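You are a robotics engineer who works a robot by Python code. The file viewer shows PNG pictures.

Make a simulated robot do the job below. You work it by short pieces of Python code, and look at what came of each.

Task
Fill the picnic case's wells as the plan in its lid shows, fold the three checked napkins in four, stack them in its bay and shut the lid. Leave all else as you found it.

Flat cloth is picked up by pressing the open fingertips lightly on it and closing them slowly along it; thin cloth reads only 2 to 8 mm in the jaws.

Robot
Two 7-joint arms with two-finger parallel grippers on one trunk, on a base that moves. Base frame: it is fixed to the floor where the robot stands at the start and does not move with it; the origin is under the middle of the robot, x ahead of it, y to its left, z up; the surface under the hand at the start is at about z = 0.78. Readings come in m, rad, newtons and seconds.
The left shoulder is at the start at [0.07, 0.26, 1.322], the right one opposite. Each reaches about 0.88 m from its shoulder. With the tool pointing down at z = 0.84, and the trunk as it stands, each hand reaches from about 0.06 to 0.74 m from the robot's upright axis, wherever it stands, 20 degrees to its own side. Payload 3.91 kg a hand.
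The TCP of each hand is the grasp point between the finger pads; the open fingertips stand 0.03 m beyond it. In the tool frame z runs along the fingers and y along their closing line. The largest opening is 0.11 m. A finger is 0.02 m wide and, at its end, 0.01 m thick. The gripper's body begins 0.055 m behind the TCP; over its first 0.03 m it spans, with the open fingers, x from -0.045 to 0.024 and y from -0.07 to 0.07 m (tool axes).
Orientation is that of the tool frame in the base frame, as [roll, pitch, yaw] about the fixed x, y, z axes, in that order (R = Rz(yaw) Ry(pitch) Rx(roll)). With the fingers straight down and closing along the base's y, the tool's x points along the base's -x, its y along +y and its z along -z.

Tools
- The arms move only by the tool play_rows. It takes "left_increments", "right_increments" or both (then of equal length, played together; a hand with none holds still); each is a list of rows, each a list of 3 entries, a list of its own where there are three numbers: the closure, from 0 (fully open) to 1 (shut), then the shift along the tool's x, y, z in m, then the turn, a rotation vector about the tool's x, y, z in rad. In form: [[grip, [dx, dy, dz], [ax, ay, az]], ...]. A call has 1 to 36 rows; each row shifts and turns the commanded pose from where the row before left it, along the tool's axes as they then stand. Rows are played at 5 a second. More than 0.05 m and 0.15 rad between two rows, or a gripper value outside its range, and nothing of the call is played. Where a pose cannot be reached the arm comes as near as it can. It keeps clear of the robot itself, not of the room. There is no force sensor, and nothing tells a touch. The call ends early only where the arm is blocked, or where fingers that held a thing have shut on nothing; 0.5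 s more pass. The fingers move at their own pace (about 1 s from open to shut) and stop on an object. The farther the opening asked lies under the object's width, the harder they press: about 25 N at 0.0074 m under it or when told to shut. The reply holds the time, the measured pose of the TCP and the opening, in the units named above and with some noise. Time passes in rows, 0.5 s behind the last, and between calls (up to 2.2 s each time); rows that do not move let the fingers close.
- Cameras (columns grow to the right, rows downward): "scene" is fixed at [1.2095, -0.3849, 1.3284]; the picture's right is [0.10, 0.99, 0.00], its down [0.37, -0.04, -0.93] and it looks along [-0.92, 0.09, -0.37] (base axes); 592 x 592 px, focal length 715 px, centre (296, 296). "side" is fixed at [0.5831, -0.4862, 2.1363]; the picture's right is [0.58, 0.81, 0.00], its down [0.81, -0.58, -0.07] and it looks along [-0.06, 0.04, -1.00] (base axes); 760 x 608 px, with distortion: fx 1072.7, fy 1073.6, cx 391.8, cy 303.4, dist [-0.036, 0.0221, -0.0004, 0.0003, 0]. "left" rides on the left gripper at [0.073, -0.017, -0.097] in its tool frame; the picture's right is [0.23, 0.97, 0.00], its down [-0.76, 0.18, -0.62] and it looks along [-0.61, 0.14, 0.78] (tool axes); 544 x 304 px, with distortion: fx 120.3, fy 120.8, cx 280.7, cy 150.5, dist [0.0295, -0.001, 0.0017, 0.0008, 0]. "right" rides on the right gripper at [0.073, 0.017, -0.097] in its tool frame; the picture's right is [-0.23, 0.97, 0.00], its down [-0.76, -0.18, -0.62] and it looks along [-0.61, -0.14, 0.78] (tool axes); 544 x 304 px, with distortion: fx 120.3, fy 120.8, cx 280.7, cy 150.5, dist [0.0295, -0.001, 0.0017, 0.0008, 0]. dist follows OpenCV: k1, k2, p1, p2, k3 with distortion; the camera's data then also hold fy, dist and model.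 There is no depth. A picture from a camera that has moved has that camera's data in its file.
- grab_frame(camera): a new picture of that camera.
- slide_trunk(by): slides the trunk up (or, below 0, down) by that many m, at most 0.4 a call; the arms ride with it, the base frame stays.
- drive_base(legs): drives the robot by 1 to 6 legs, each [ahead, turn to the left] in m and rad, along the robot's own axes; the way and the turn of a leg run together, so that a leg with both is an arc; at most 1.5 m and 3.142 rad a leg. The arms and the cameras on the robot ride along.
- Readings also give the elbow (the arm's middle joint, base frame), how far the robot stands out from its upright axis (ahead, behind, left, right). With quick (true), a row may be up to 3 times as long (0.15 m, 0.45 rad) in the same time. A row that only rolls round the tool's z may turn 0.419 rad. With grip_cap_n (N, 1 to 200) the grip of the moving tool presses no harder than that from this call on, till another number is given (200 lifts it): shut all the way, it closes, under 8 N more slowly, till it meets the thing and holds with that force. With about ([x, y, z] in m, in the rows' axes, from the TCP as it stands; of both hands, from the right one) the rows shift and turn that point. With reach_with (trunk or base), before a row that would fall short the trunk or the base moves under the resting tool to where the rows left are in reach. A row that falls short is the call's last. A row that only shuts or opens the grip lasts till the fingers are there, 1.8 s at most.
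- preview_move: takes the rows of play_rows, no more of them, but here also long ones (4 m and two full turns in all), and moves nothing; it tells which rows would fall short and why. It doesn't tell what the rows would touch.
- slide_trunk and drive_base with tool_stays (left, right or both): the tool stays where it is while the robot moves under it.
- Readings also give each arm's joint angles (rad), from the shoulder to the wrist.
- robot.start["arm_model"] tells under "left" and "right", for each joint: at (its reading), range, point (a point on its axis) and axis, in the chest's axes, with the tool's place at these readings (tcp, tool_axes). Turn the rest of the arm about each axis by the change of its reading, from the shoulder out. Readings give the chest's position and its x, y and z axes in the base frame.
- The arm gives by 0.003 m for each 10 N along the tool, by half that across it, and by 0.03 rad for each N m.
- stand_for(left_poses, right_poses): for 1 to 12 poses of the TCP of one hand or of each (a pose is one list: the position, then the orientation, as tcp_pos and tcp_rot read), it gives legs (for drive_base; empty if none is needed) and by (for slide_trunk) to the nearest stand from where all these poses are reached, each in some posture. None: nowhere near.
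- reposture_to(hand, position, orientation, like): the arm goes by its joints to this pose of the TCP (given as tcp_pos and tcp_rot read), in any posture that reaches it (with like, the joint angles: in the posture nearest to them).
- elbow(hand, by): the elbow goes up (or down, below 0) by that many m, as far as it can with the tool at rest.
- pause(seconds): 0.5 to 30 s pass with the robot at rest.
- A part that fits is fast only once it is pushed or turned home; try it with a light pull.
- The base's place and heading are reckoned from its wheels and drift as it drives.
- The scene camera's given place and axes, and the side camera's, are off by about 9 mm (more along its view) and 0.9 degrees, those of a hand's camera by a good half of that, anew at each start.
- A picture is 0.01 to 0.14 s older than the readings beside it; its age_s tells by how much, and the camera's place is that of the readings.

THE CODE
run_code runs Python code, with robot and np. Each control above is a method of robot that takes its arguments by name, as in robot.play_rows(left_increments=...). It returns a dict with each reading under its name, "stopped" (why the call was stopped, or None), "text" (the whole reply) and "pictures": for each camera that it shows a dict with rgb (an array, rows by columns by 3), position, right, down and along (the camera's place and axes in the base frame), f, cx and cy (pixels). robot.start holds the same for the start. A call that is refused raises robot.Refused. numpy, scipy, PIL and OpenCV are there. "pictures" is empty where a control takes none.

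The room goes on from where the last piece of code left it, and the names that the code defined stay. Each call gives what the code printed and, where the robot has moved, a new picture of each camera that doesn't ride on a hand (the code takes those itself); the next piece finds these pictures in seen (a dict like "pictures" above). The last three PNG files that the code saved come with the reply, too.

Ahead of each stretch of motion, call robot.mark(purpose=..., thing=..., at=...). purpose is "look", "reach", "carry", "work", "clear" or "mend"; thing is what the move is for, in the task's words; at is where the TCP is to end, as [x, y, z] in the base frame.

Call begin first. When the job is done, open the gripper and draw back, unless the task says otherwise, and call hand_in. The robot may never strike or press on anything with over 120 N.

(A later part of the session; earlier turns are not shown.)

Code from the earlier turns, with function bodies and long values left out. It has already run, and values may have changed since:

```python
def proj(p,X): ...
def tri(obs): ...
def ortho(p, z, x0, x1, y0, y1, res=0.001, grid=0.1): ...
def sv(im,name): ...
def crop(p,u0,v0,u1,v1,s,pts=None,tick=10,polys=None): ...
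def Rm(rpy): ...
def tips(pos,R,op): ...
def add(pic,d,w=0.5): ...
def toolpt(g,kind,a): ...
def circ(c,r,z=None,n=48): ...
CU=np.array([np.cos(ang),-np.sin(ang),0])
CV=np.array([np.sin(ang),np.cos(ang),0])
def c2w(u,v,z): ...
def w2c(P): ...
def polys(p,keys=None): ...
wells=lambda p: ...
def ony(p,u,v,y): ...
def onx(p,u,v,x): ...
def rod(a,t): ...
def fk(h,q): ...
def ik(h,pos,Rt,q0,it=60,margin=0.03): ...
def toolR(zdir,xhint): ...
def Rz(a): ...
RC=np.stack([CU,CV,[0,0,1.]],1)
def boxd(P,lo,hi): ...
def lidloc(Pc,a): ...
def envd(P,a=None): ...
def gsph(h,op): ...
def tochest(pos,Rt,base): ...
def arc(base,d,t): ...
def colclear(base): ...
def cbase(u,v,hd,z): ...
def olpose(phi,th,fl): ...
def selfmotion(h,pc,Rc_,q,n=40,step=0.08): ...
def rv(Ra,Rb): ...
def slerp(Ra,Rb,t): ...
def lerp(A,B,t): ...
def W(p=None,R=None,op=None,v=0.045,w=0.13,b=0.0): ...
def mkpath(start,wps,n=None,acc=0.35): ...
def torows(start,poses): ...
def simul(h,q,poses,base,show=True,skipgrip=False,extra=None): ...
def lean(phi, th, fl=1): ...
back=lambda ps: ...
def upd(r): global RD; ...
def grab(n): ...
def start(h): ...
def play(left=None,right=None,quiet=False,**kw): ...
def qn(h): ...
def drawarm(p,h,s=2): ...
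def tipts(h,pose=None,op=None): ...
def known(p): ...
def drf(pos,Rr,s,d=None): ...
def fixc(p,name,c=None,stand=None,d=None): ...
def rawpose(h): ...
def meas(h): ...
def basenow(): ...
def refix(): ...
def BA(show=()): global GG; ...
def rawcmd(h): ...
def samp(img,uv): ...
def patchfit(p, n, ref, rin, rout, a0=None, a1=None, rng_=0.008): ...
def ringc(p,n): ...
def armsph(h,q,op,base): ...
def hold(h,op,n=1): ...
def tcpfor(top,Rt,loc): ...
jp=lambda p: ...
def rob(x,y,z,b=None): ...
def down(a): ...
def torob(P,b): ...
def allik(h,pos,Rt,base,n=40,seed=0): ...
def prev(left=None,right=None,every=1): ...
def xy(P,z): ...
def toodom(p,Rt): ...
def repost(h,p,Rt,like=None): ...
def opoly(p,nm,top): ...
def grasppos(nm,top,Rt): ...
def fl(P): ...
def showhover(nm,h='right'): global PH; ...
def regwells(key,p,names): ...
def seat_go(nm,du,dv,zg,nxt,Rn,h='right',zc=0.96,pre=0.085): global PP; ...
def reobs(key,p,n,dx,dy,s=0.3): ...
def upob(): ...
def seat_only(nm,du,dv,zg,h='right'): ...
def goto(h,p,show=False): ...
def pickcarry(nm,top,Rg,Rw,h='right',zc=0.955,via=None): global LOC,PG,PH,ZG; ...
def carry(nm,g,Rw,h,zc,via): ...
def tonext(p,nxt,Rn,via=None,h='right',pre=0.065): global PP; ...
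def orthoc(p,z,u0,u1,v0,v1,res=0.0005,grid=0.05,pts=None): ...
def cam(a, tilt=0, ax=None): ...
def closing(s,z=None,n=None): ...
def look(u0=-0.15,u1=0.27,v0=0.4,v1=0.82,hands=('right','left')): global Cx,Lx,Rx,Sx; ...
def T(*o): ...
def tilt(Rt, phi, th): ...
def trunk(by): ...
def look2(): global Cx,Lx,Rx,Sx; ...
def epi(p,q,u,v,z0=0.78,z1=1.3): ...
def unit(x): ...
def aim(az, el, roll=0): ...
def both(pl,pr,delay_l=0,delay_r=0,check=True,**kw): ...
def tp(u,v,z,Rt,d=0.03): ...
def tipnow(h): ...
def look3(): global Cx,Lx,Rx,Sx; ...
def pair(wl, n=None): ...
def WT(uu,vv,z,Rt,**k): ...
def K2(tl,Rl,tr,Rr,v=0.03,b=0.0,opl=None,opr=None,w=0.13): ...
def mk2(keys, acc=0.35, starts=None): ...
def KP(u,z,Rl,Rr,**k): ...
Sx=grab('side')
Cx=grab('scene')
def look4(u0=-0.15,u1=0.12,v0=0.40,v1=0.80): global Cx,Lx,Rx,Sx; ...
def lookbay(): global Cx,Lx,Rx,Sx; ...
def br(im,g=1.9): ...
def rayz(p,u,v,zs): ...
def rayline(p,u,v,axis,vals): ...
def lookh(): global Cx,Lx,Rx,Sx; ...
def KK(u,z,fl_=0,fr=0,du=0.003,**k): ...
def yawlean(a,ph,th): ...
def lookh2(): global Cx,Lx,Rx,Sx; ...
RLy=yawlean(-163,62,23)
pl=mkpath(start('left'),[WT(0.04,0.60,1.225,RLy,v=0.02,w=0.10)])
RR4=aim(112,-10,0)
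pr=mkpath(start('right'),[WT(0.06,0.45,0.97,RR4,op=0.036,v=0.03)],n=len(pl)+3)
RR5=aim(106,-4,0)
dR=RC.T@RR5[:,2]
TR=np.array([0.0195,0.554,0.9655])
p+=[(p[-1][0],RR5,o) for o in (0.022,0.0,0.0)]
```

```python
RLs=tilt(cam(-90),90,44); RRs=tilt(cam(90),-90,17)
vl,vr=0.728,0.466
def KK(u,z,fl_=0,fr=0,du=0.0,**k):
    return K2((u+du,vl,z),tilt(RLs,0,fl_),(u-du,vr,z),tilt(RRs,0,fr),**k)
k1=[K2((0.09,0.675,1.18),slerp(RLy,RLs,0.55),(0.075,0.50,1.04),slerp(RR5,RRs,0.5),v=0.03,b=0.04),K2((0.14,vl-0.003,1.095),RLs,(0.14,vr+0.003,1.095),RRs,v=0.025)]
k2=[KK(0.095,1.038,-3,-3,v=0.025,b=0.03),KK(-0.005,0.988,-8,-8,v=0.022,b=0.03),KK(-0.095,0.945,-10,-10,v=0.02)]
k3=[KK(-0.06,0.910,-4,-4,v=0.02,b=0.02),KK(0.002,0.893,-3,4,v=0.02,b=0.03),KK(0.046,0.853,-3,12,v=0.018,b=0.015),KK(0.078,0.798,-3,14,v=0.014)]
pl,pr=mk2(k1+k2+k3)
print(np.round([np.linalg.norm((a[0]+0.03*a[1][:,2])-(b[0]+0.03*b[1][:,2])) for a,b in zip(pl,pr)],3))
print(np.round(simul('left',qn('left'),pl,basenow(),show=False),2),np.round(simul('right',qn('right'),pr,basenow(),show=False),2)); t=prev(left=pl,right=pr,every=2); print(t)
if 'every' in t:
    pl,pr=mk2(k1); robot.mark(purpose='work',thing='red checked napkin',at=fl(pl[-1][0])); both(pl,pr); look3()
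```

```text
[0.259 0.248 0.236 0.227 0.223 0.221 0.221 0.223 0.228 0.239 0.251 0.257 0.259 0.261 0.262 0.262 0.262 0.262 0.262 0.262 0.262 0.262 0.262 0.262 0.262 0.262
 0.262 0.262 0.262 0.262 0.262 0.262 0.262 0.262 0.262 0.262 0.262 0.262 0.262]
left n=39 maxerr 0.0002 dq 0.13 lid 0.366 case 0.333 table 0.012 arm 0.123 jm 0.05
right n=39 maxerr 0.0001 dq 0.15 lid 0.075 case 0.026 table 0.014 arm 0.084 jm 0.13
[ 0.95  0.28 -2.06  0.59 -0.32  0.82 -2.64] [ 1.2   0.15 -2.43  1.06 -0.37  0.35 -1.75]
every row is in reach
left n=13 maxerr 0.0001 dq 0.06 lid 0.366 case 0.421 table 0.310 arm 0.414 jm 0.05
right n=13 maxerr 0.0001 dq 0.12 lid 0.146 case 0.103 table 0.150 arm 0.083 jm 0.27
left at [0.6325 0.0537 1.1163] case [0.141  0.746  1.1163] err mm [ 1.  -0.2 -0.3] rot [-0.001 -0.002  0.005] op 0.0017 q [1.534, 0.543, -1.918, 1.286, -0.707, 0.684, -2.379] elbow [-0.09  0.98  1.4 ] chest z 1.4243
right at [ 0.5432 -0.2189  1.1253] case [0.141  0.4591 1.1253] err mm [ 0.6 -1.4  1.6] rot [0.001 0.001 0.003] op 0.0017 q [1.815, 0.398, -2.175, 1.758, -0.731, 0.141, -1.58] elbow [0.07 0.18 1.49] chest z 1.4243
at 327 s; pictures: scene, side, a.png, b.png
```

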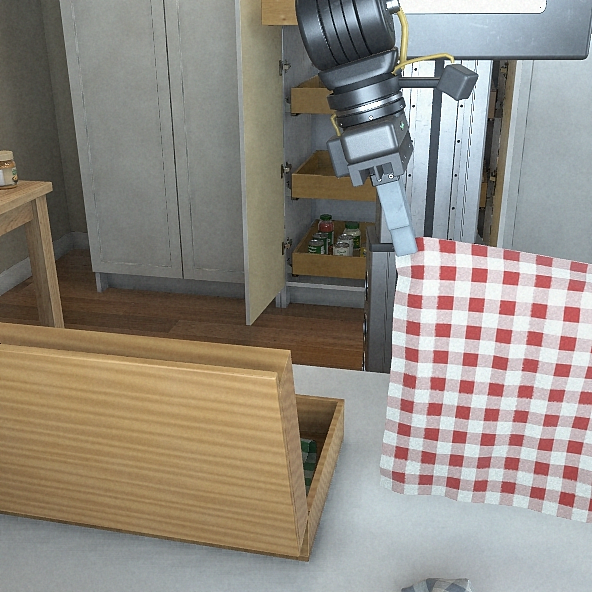

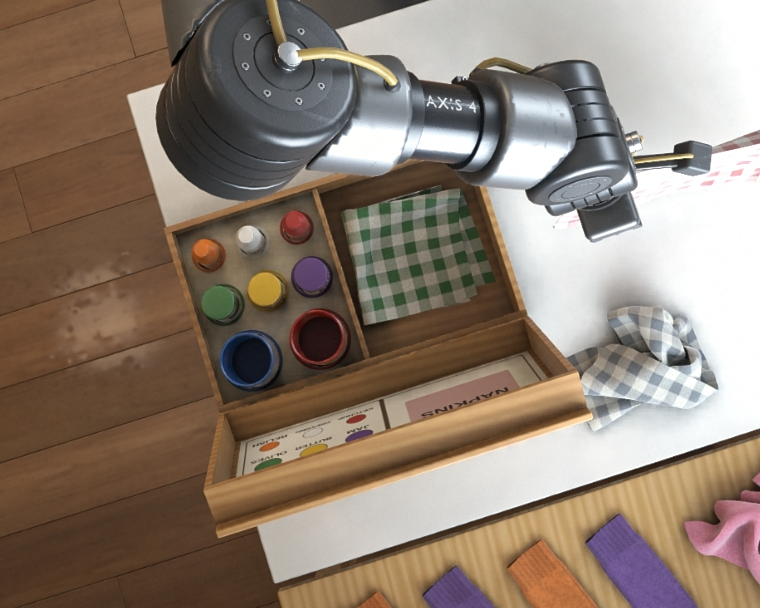

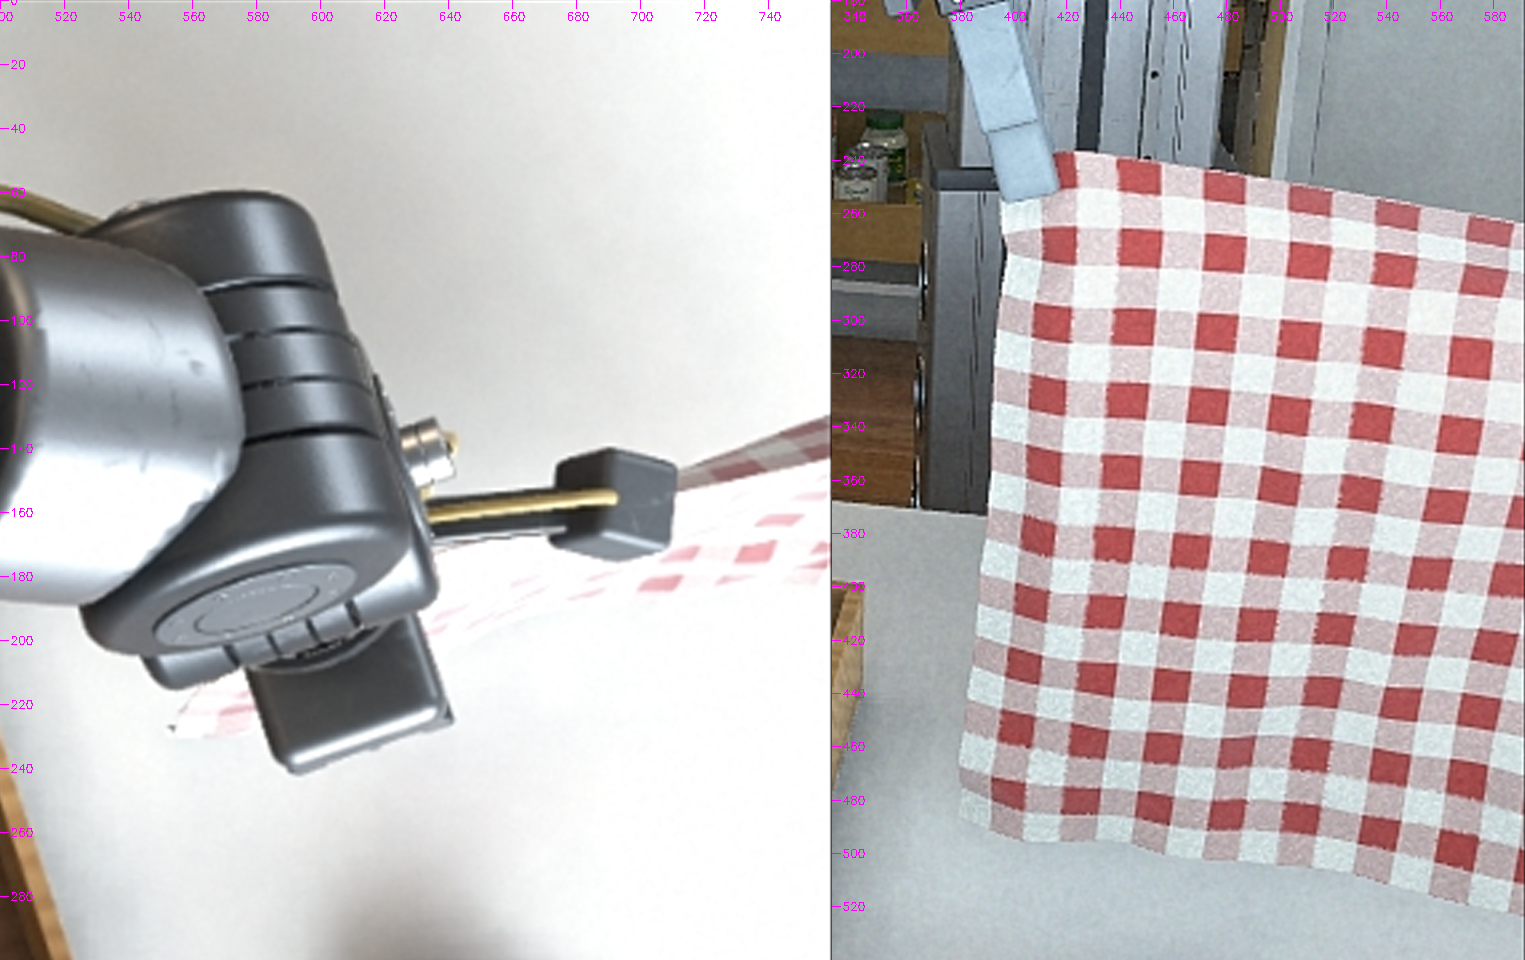

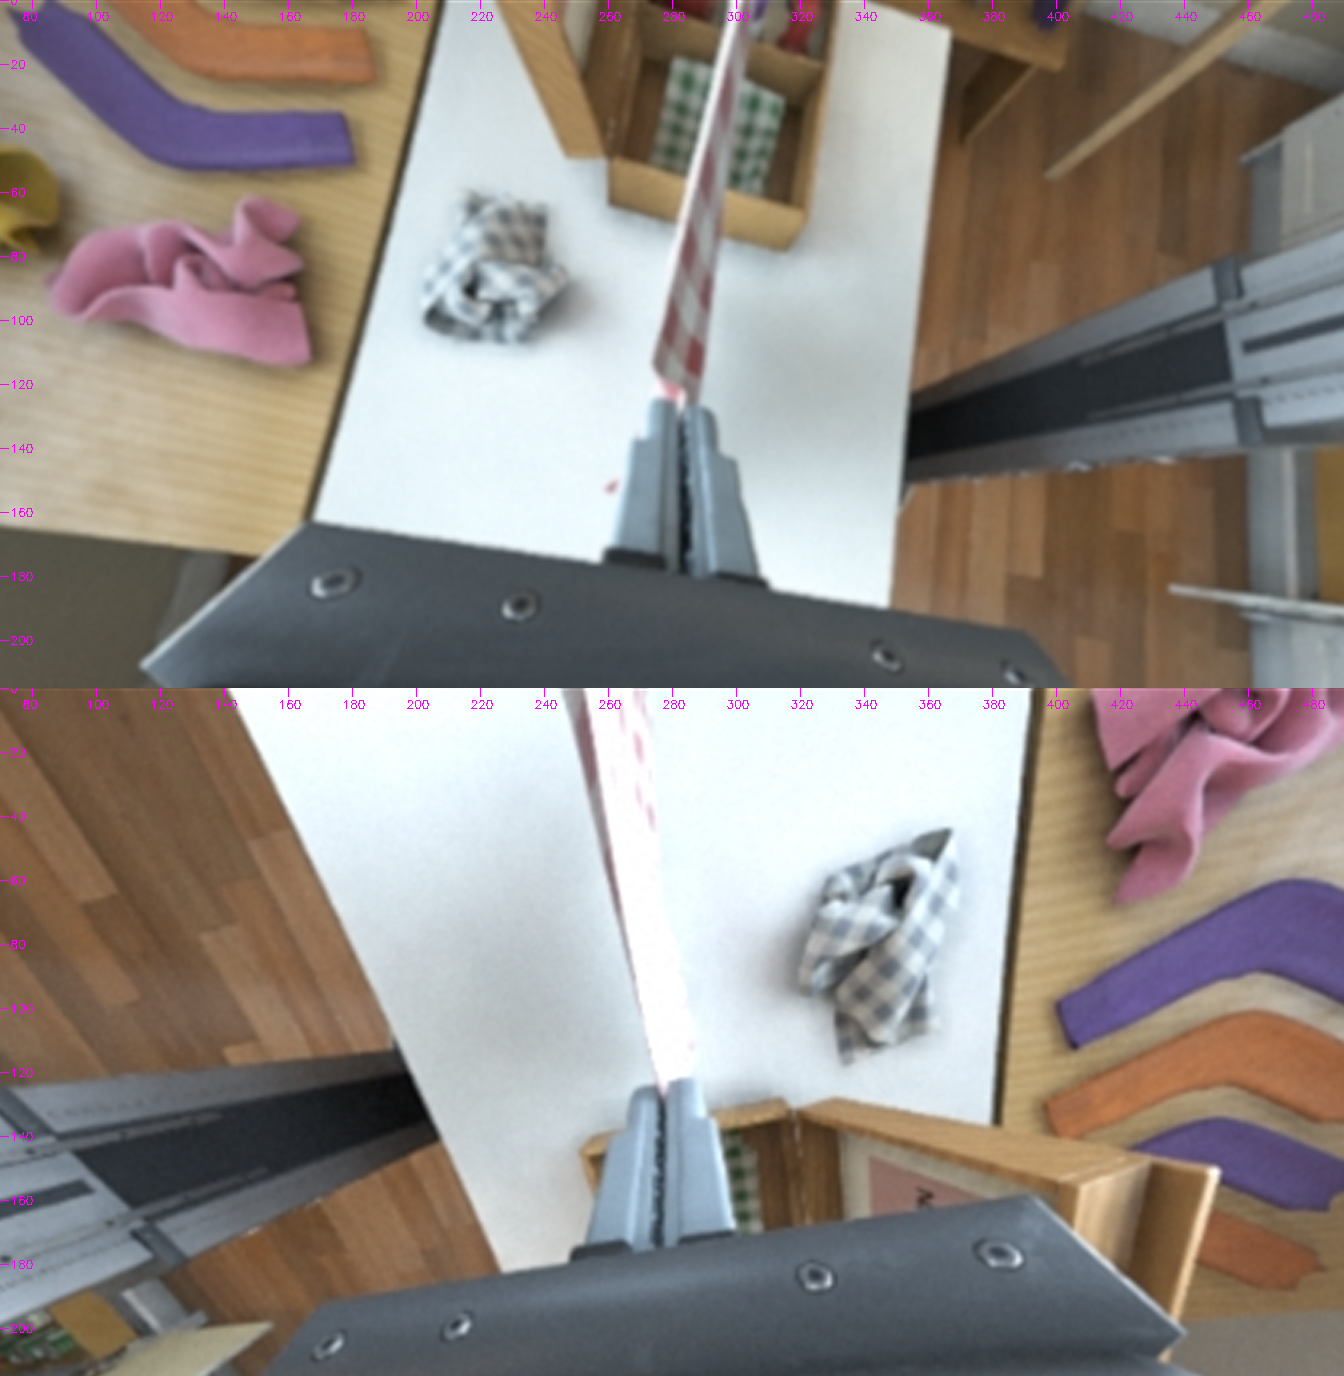

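```python
print(k2); print(k3)
print(tipnow('left'),tipnow('right'))
```

```text
[{'left': ((0.095, 0.728, 1.038), array([[-0.25823986, -0.94912013, -0.18023082],
       [-0.67237166,  0.3105349 , -0.67192591],
       [ 0.69370637, -0.05233596, -0.71835397]]), None), 'right': ((0.095, 0.466, 1.038), array([[ 0.2828306 ,  0.94912013,  0.13848404],
       [ 0.91365189, -0.3105349 ,  0.26231336],
       [ 0.29197102,  0.05233596, -0.95499417]]), None), 'v': 0.025, 'b': 0.03, 'w': 0.13}, {'left': ((-0.005, 0.728, 0.988), array([[-0.3155714 , -0.94117321, -0.12086228],
       [-0.65361382,  0.30793481, -0.69135022],
       [ 0.687898  , -0.1391731 , -0.71233923]]), None), 'right': ((-0.005, 0.466, 0.988), array([[ 0.25870058,  0.94117321,  0.21740977],
       [ 0.92154679, -0.30793481,  0.23649029],
       [ 0.28952636,  0.1391731 , -0.94699806]]), None), 'v': 0.022, 'b': 0.03, 'w': 0.13}, {'left': ((-0.095, 0.728, 0.945), array([[-0.3383325 , -0.9359836 , -0.09729247],
       [-0.6461668 ,  0.30623686, -0.69906183],
       [ 0.68410495, -0.17364818, -0.70841141]]), None), 'right': ((-0.095, 0.466, 0.945), array([[ 0.24912076,  0.9359836 ,  0.24874395],
       [ 0.92468114, -0.30623686,  0.22623832],
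       [ 0.28792992,  0.17364818, -0.94177634]]), None), 'v': 0.02, 'b': 0.0, 'w': 0.13}]
[{'left': ((-0.06, 0.728, 0.91), array([[-0.26974122, -0.94810747, -0.16832082],
       [-0.66860863,  0.31020357, -0.67582264],
       [ 0.69296622, -0.06975647, -0.71758752]]), None), 'right': ((-0.06, 0.466, 0.91), array([[ 0.27798984,  0.94810747,  0.15431743],
       [ 0.9152357 , -0.31020357,  0.25713296],
       [ 0.2916595 ,  0.06975647, -0.95397525]]), None), 'v': 0.02, 'b': 0.02, 'w': 0.13}, {'left': ((0.002, 0.728, 0.893), array([[-0.25823986, -0.94912013, -0.18023082],
       [-0.67237166,  0.3105349 , -0.67192591],
       [ 0.69370637, -0.05233596, -0.71835397]]), None), 'right': ((0.002, 0.466, 0.893), array([[ 0.31675724,  0.94810747,  0.027515  ],
       [ 0.90255171, -0.31020357,  0.29862042],
       [ 0.2916595 , -0.06975647, -0.95397525]]), None), 'v': 0.02, 'b': 0.03, 'w': 0.13}, {'left': ((0.046, 0.728, 0.853), array([[-0.25823986, -0.94912013, -0.18023082],
       [-0.67237166,  0.3105349 , -0.67192591],
       [ 0.69370637, -0.05233596, -0.71835397]]), None), 'right': ((0.046, 0.466, 0.853), array([[ 0.35514735,  0.92965364, -0.09805341],
       [ 0.88999116, -0.30416581,  0.33970413],
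       [ 0.28598268, -0.20791169, -0.9354072 ]]), None), 'v': 0.018, 'b': 0.015, 'w': 0.13}, {'left': ((0.078, 0.728, 0.798), array([[-0.25823986, -0.94912013, -0.18023082],
       [-0.67237166,  0.3105349 , -0.67192591],
       [ 0.69370637, -0.05233596, -0.71835397]]), None), 'right': ((0.078, 0.466, 0.798), array([[ 0.364598  ,  0.92219104, -0.12896507],
       [ 0.88689908, -0.30172419,  0.34981786],
       [ 0.28368702, -0.2419219 , -0.92789842]]), None), 'v': 0.014, 'b': 0.0, 'w': 0.13}]
[0.14099806 0.72515306 1.09467946] [0.14096197 0.46787545 1.09662227]
at 327 s; pictures: none, as the robot has not moved
```

```python
Sx=grab('side'); Cx=grab('scene'); Lx=grab('left'); Rx=grab('right')
sv(Sx['rgb'],'a.png'); sv(crop(Cx,292,200,592,500,3,tick=20),'b.png'); sv(np.vstack([crop(Lx,0,0,544,304,2),crop(Rx,0,0,544,304,2)]),'c.png')
```

```text
at 329 s; pictures: a.png, b.png, c.png
```

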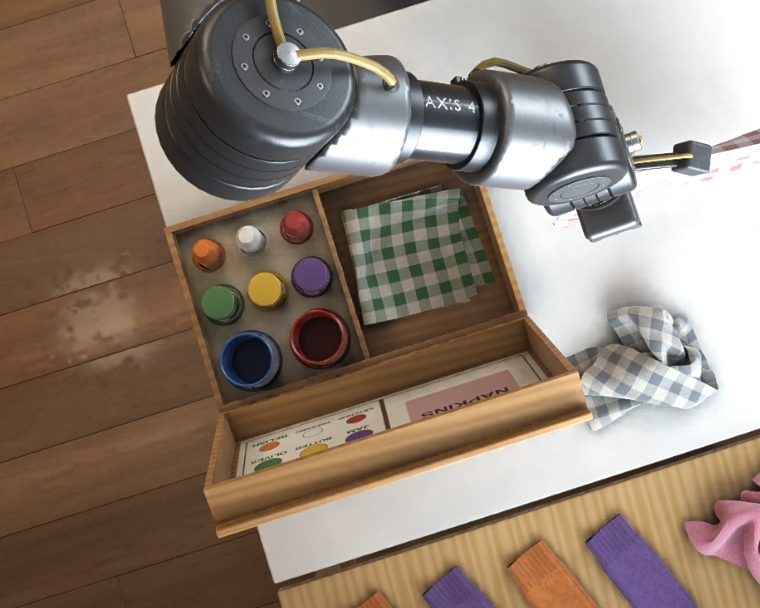

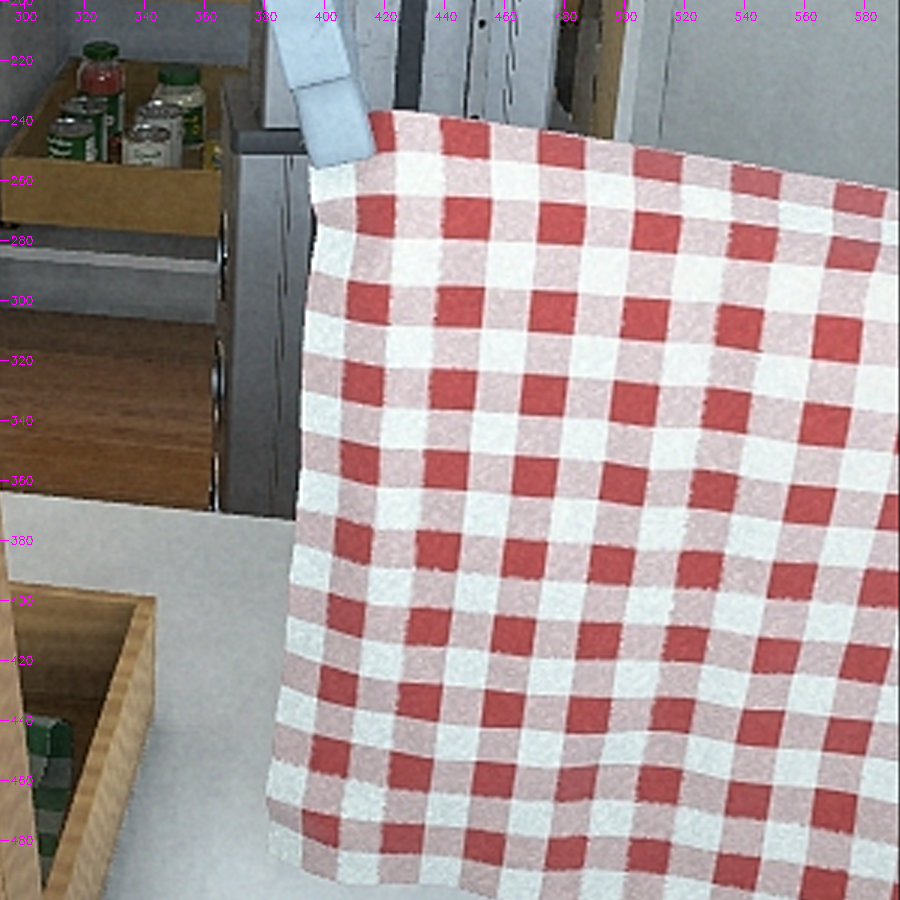

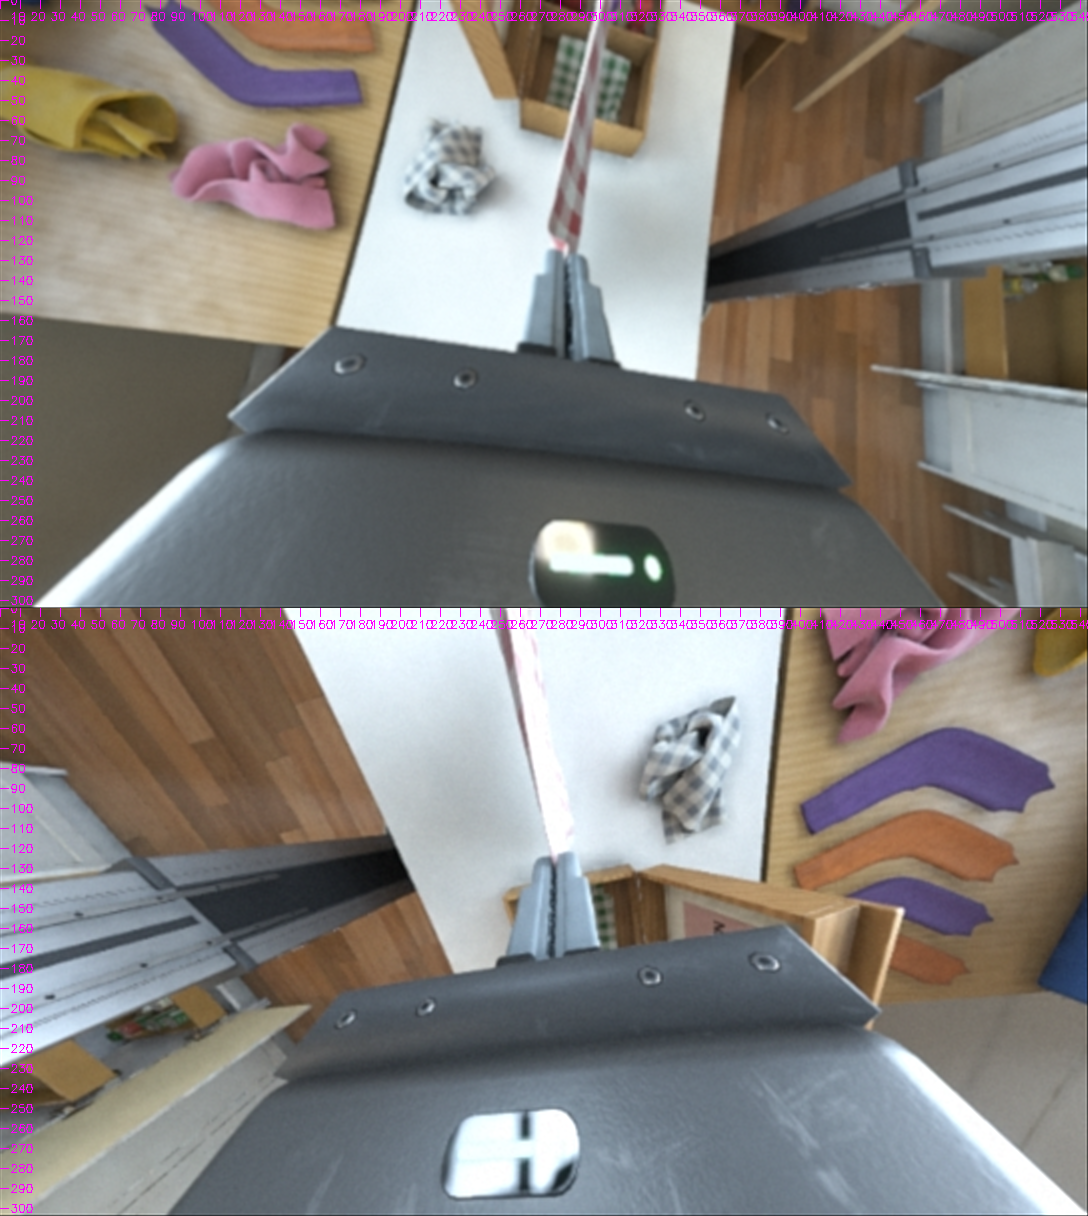

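```python
def orthou(p,uu,v0,v1,z0,z1,res=0.0004):
    import cv2
    vv,zz=np.meshgrid(np.arange(v0,v1,res),np.arange(z1,z0,-res))
    O=c2w(0,0,0); P=O+uu*np.array(CU)[None,None,:]+vv[...,None]*np.array(CV)[None,None,:]+zz[...,None]*np.array([0,0,1.])
    q=np.array(proj(p,P.reshape(-1,3))).reshape(vv.shape+(2,)).astype(np.float32)
    im=cv2.remap(p['rgb'],q[...,0],q[...,1],cv2.INTER_CUBIC).copy()
    for v in np.arange(np.ceil(v0/0.02)*0.02,v1,0.02):
        x=int((v-v0)/res); cv2.line(im,(x,0),(x,12),(255,0,255),1); cv2.putText(im,'%.2f'%v,(x-15,25),0,0.35,(255,0,255),1)
    for z in np.arange(np.ceil(z0/0.02)*0.02,z1,0.02):
        y=int((z1-z)/res); cv2.line(im,(0,y),(12,y),(255,0,255),1); cv2.putText(im,'%.2f'%z,(14,y+4),0,0.35,(255,0,255),1)
    return im
print(CU,CV,c2w(0,0,0))
try:
    sv(orthou(Cx,0.141,0.40,0.76,0.78,1.14),'a.png')
except Exception as e: print(e)
```

```text
[ 0.95042265 -0.31096106  0.        ] [0.31096106 0.95042265 0.        ] [ 0.26647146 -0.61137931  0.        ]
at 329 s; pictures: a.png
```

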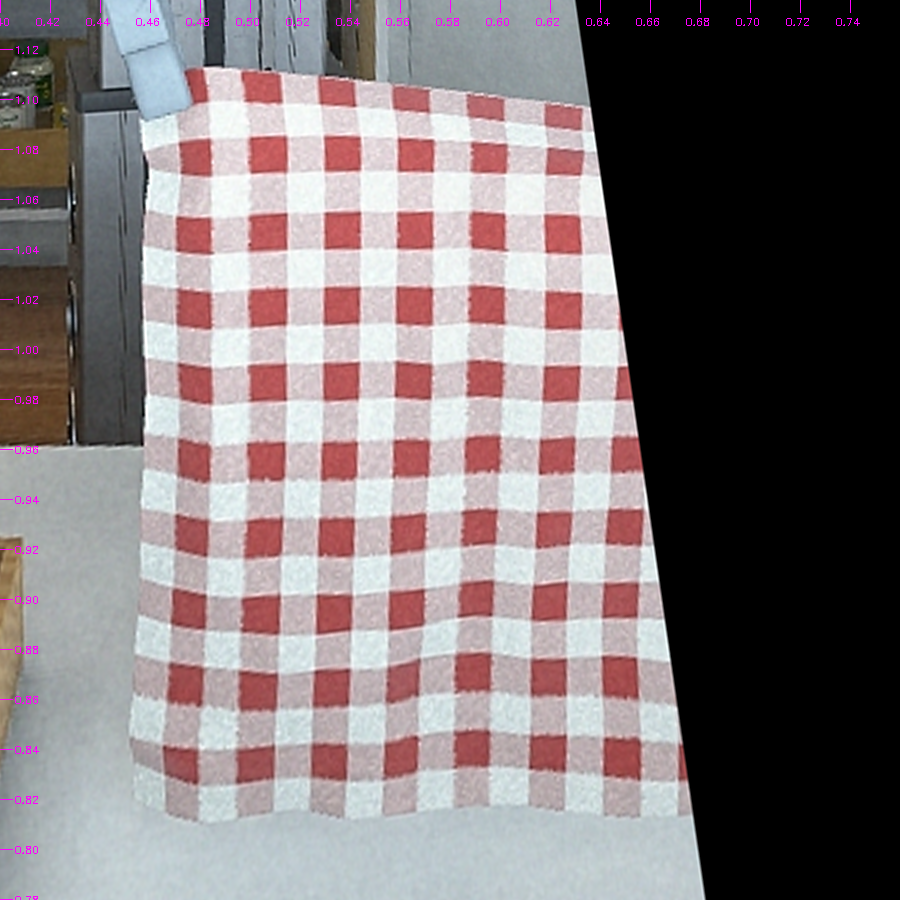

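```python
pl,pr=mk2(k2)
robot.mark(purpose='work',thing='red checked napkin',at=fl(pr[-1][0]))
r=both(pl,pr)
look4(-0.15,0.18,0.40,0.80)
```

```text
left n=14 maxerr 0.0000 dq 0.07 lid 0.372 case 0.362 table 0.159 arm 0.263 jm 0.31
right n=14 maxerr 0.0001 dq 0.09 lid 0.154 case 0.150 table 0.162 arm 0.237 jm 0.22
left at [0.4067 0.1311 0.9662] case [-0.0976  0.7492  0.9662] err mm [ 1.3  0.  -0.1] rot [-0.006 -0.001 -0.   ] op 0.0017 q [1.115, 0.953, -2.009, 1.93, -0.312, 0.072, -2.684] elbow [-0.24  1.07  1.31] chest z 1.4249
right at [ 0.3136 -0.1461  0.9747] case [-0.0999  0.4569  0.9747] err mm [-0.  -0.4  1.4] rot [0.004 0.005 0.002] op 0.0017 q [1.302, 0.204, -2.213, 2.246, -0.909, -0.93, -1.159] elbow [0.07 0.25 1.31] chest z 1.4249
at 333 s; pictures: scene, side, a.png, b.png
```

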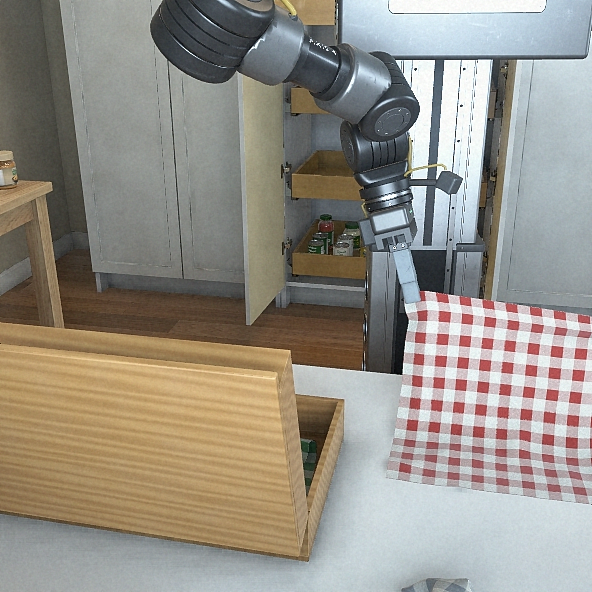

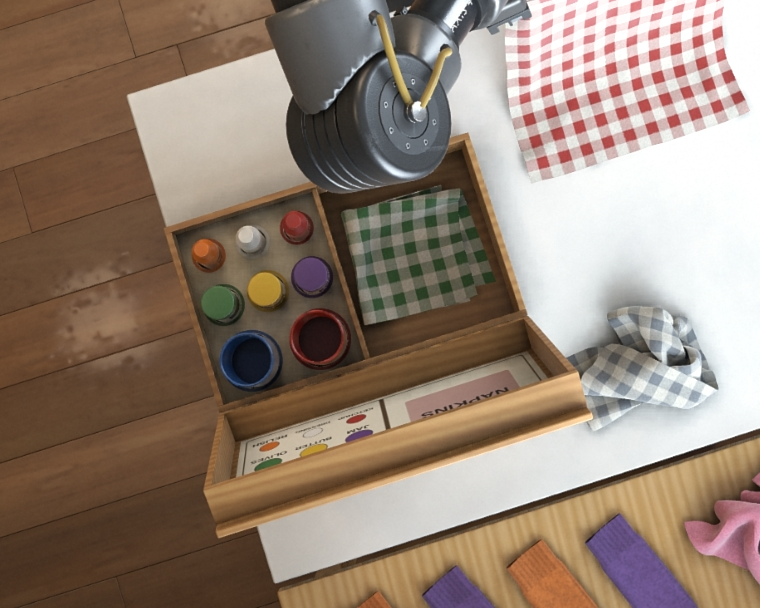

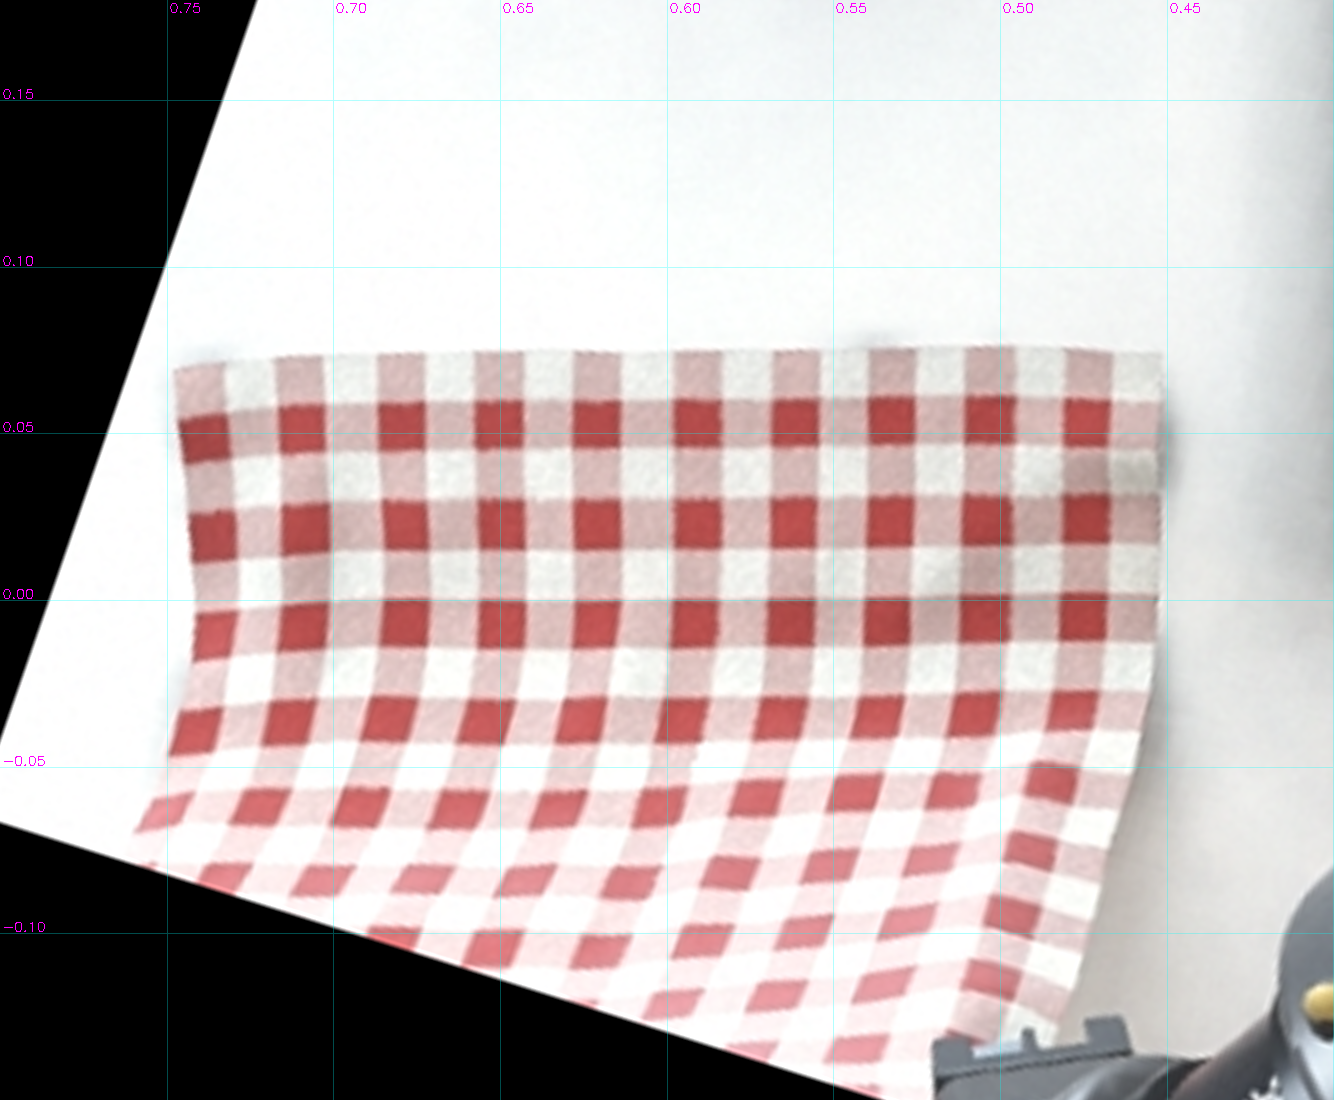

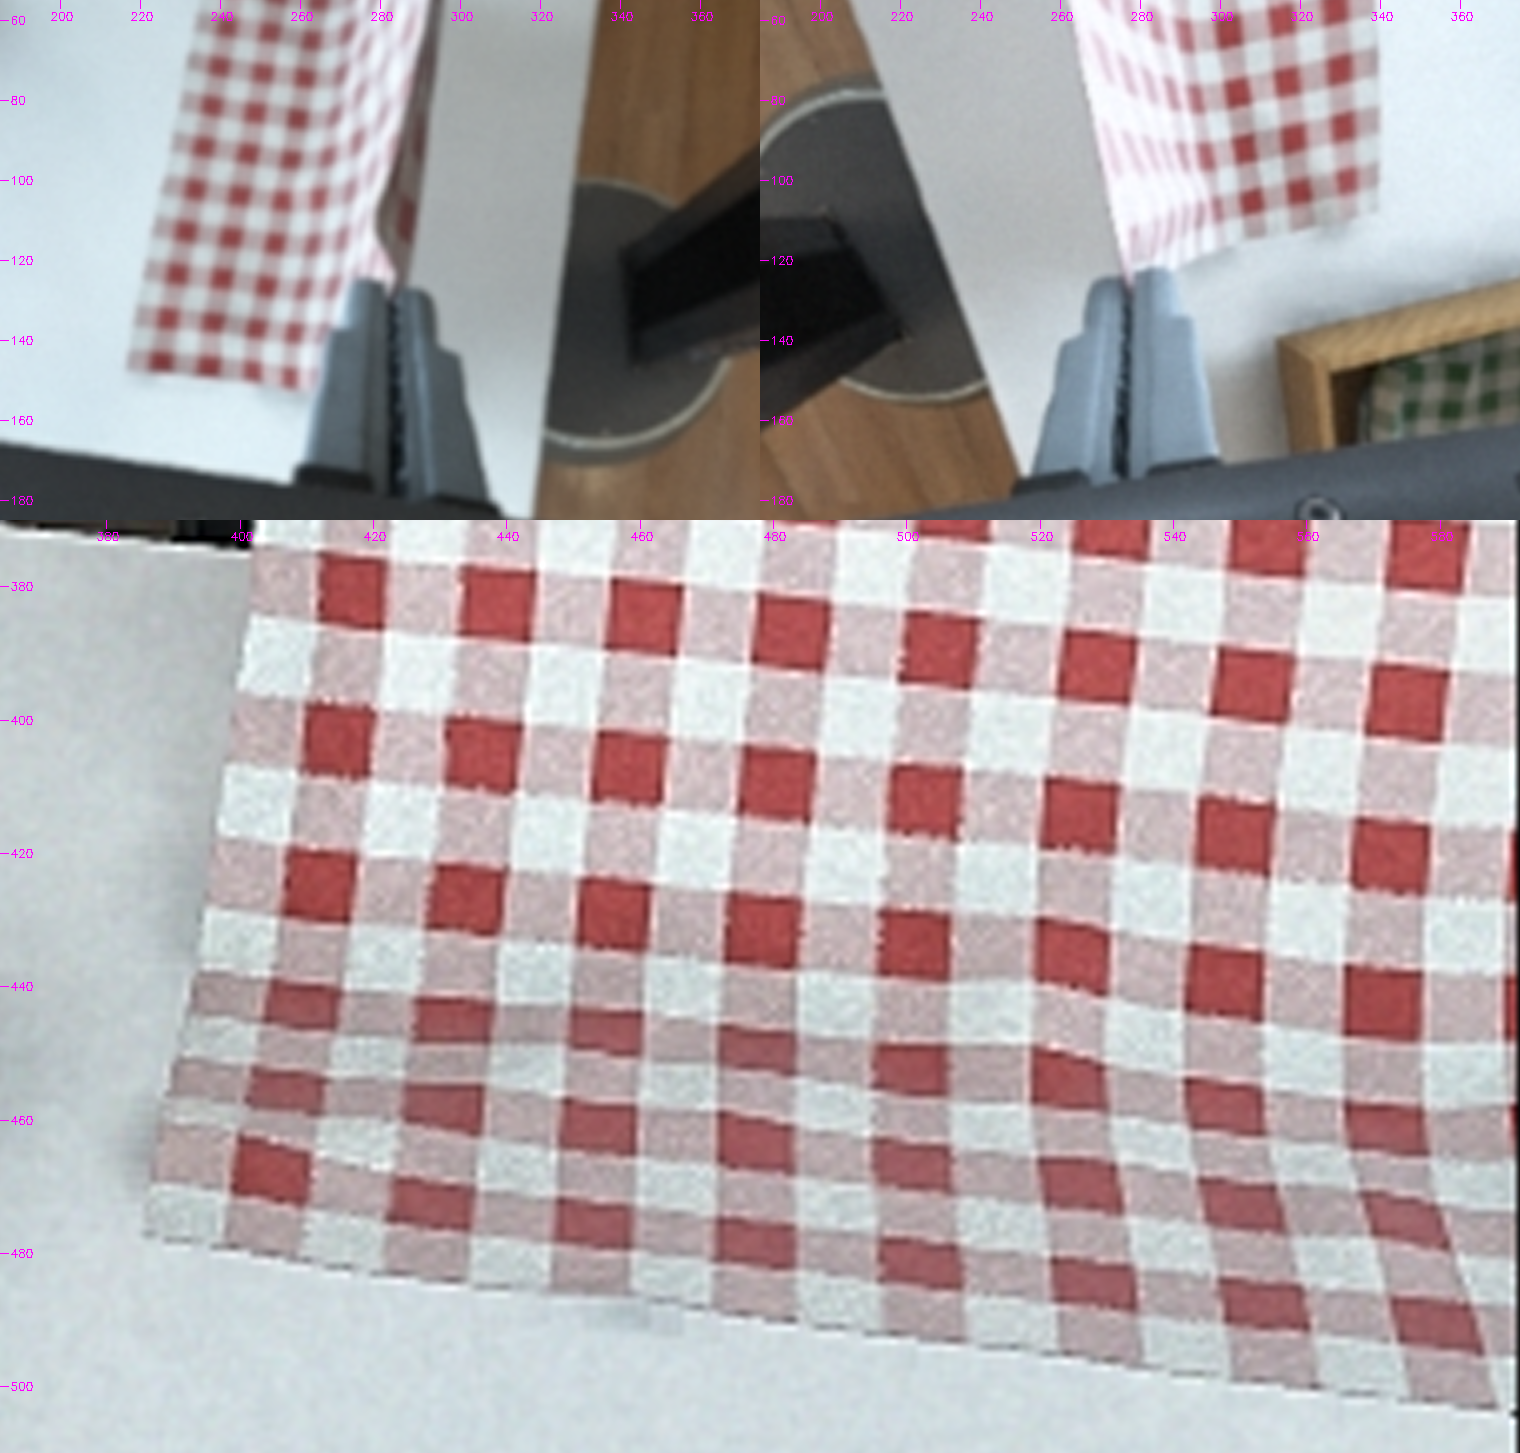

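```python
vl,vr=0.729,0.465
k3=[KK(-0.07,0.910,-1,-1,v=0.02,b=0.02),KK(-0.008,0.893,0,7,v=0.02,b=0.03),KK(0.036,0.853,0,15,v=0.018,b=0.015),KK(0.048,0.828,0,16,du=0.001,v=0.016,b=0.01),KK(0.065,0.798,0,17,du=0.002,v=0.012)]
for k in k3: print(np.round(RC.T@k['left'][1][:,2],2),np.round(RC.T@k['right'][1][:,2],2))
pl,pr=mk2(k3)
robot.mark(purpose='work',thing='red checked napkin',at=fl(pr[-1][0]))
r=both(pl,pr)
look4(-0.15,0.18,0.40,0.80)
```

```text
[ 0.01 -0.69 -0.72] [ 0.02  0.29 -0.96]
[-0.   -0.69 -0.72] [-0.12  0.29 -0.95]
[-0.   -0.69 -0.72] [-0.25  0.29 -0.92]
[-0.   -0.69 -0.72] [-0.26  0.29 -0.92]
[-0.   -0.69 -0.72] [-0.28  0.29 -0.91]
left n=15 maxerr 0.0002 dq 0.11 lid 0.371 case 0.334 table 0.013 arm 0.125 jm 0.35
right n=15 maxerr 0.0001 dq 0.16 lid 0.082 case 0.024 table 0.014 arm 0.102 jm 0.32
left at [0.5638 0.0806 0.8204] case [0.0674 0.7502 0.8204] err mm [0.5 0.2 0.8] rot [ 0.005 -0.002  0.004] op 0.0017 q [0.962, 0.291, -2.061, 0.62, -0.353, 0.817, -2.628] elbow [-0.12  0.88  1.2 ] chest z 1.425
right at [ 0.4763 -0.2002  0.8267] case [0.0716 0.456  0.8267] err mm [ 0.1 -0.3  1.3] rot [ 0.001  0.001 -0.   ] op 0.0017 q [1.115, 0.206, -2.155, 1.028, -0.627, 0.318, -1.96] elbow [0.04 0.25 1.24] chest z 1.425
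at 336 s; pictures: scene, side, a.png, b.png
```

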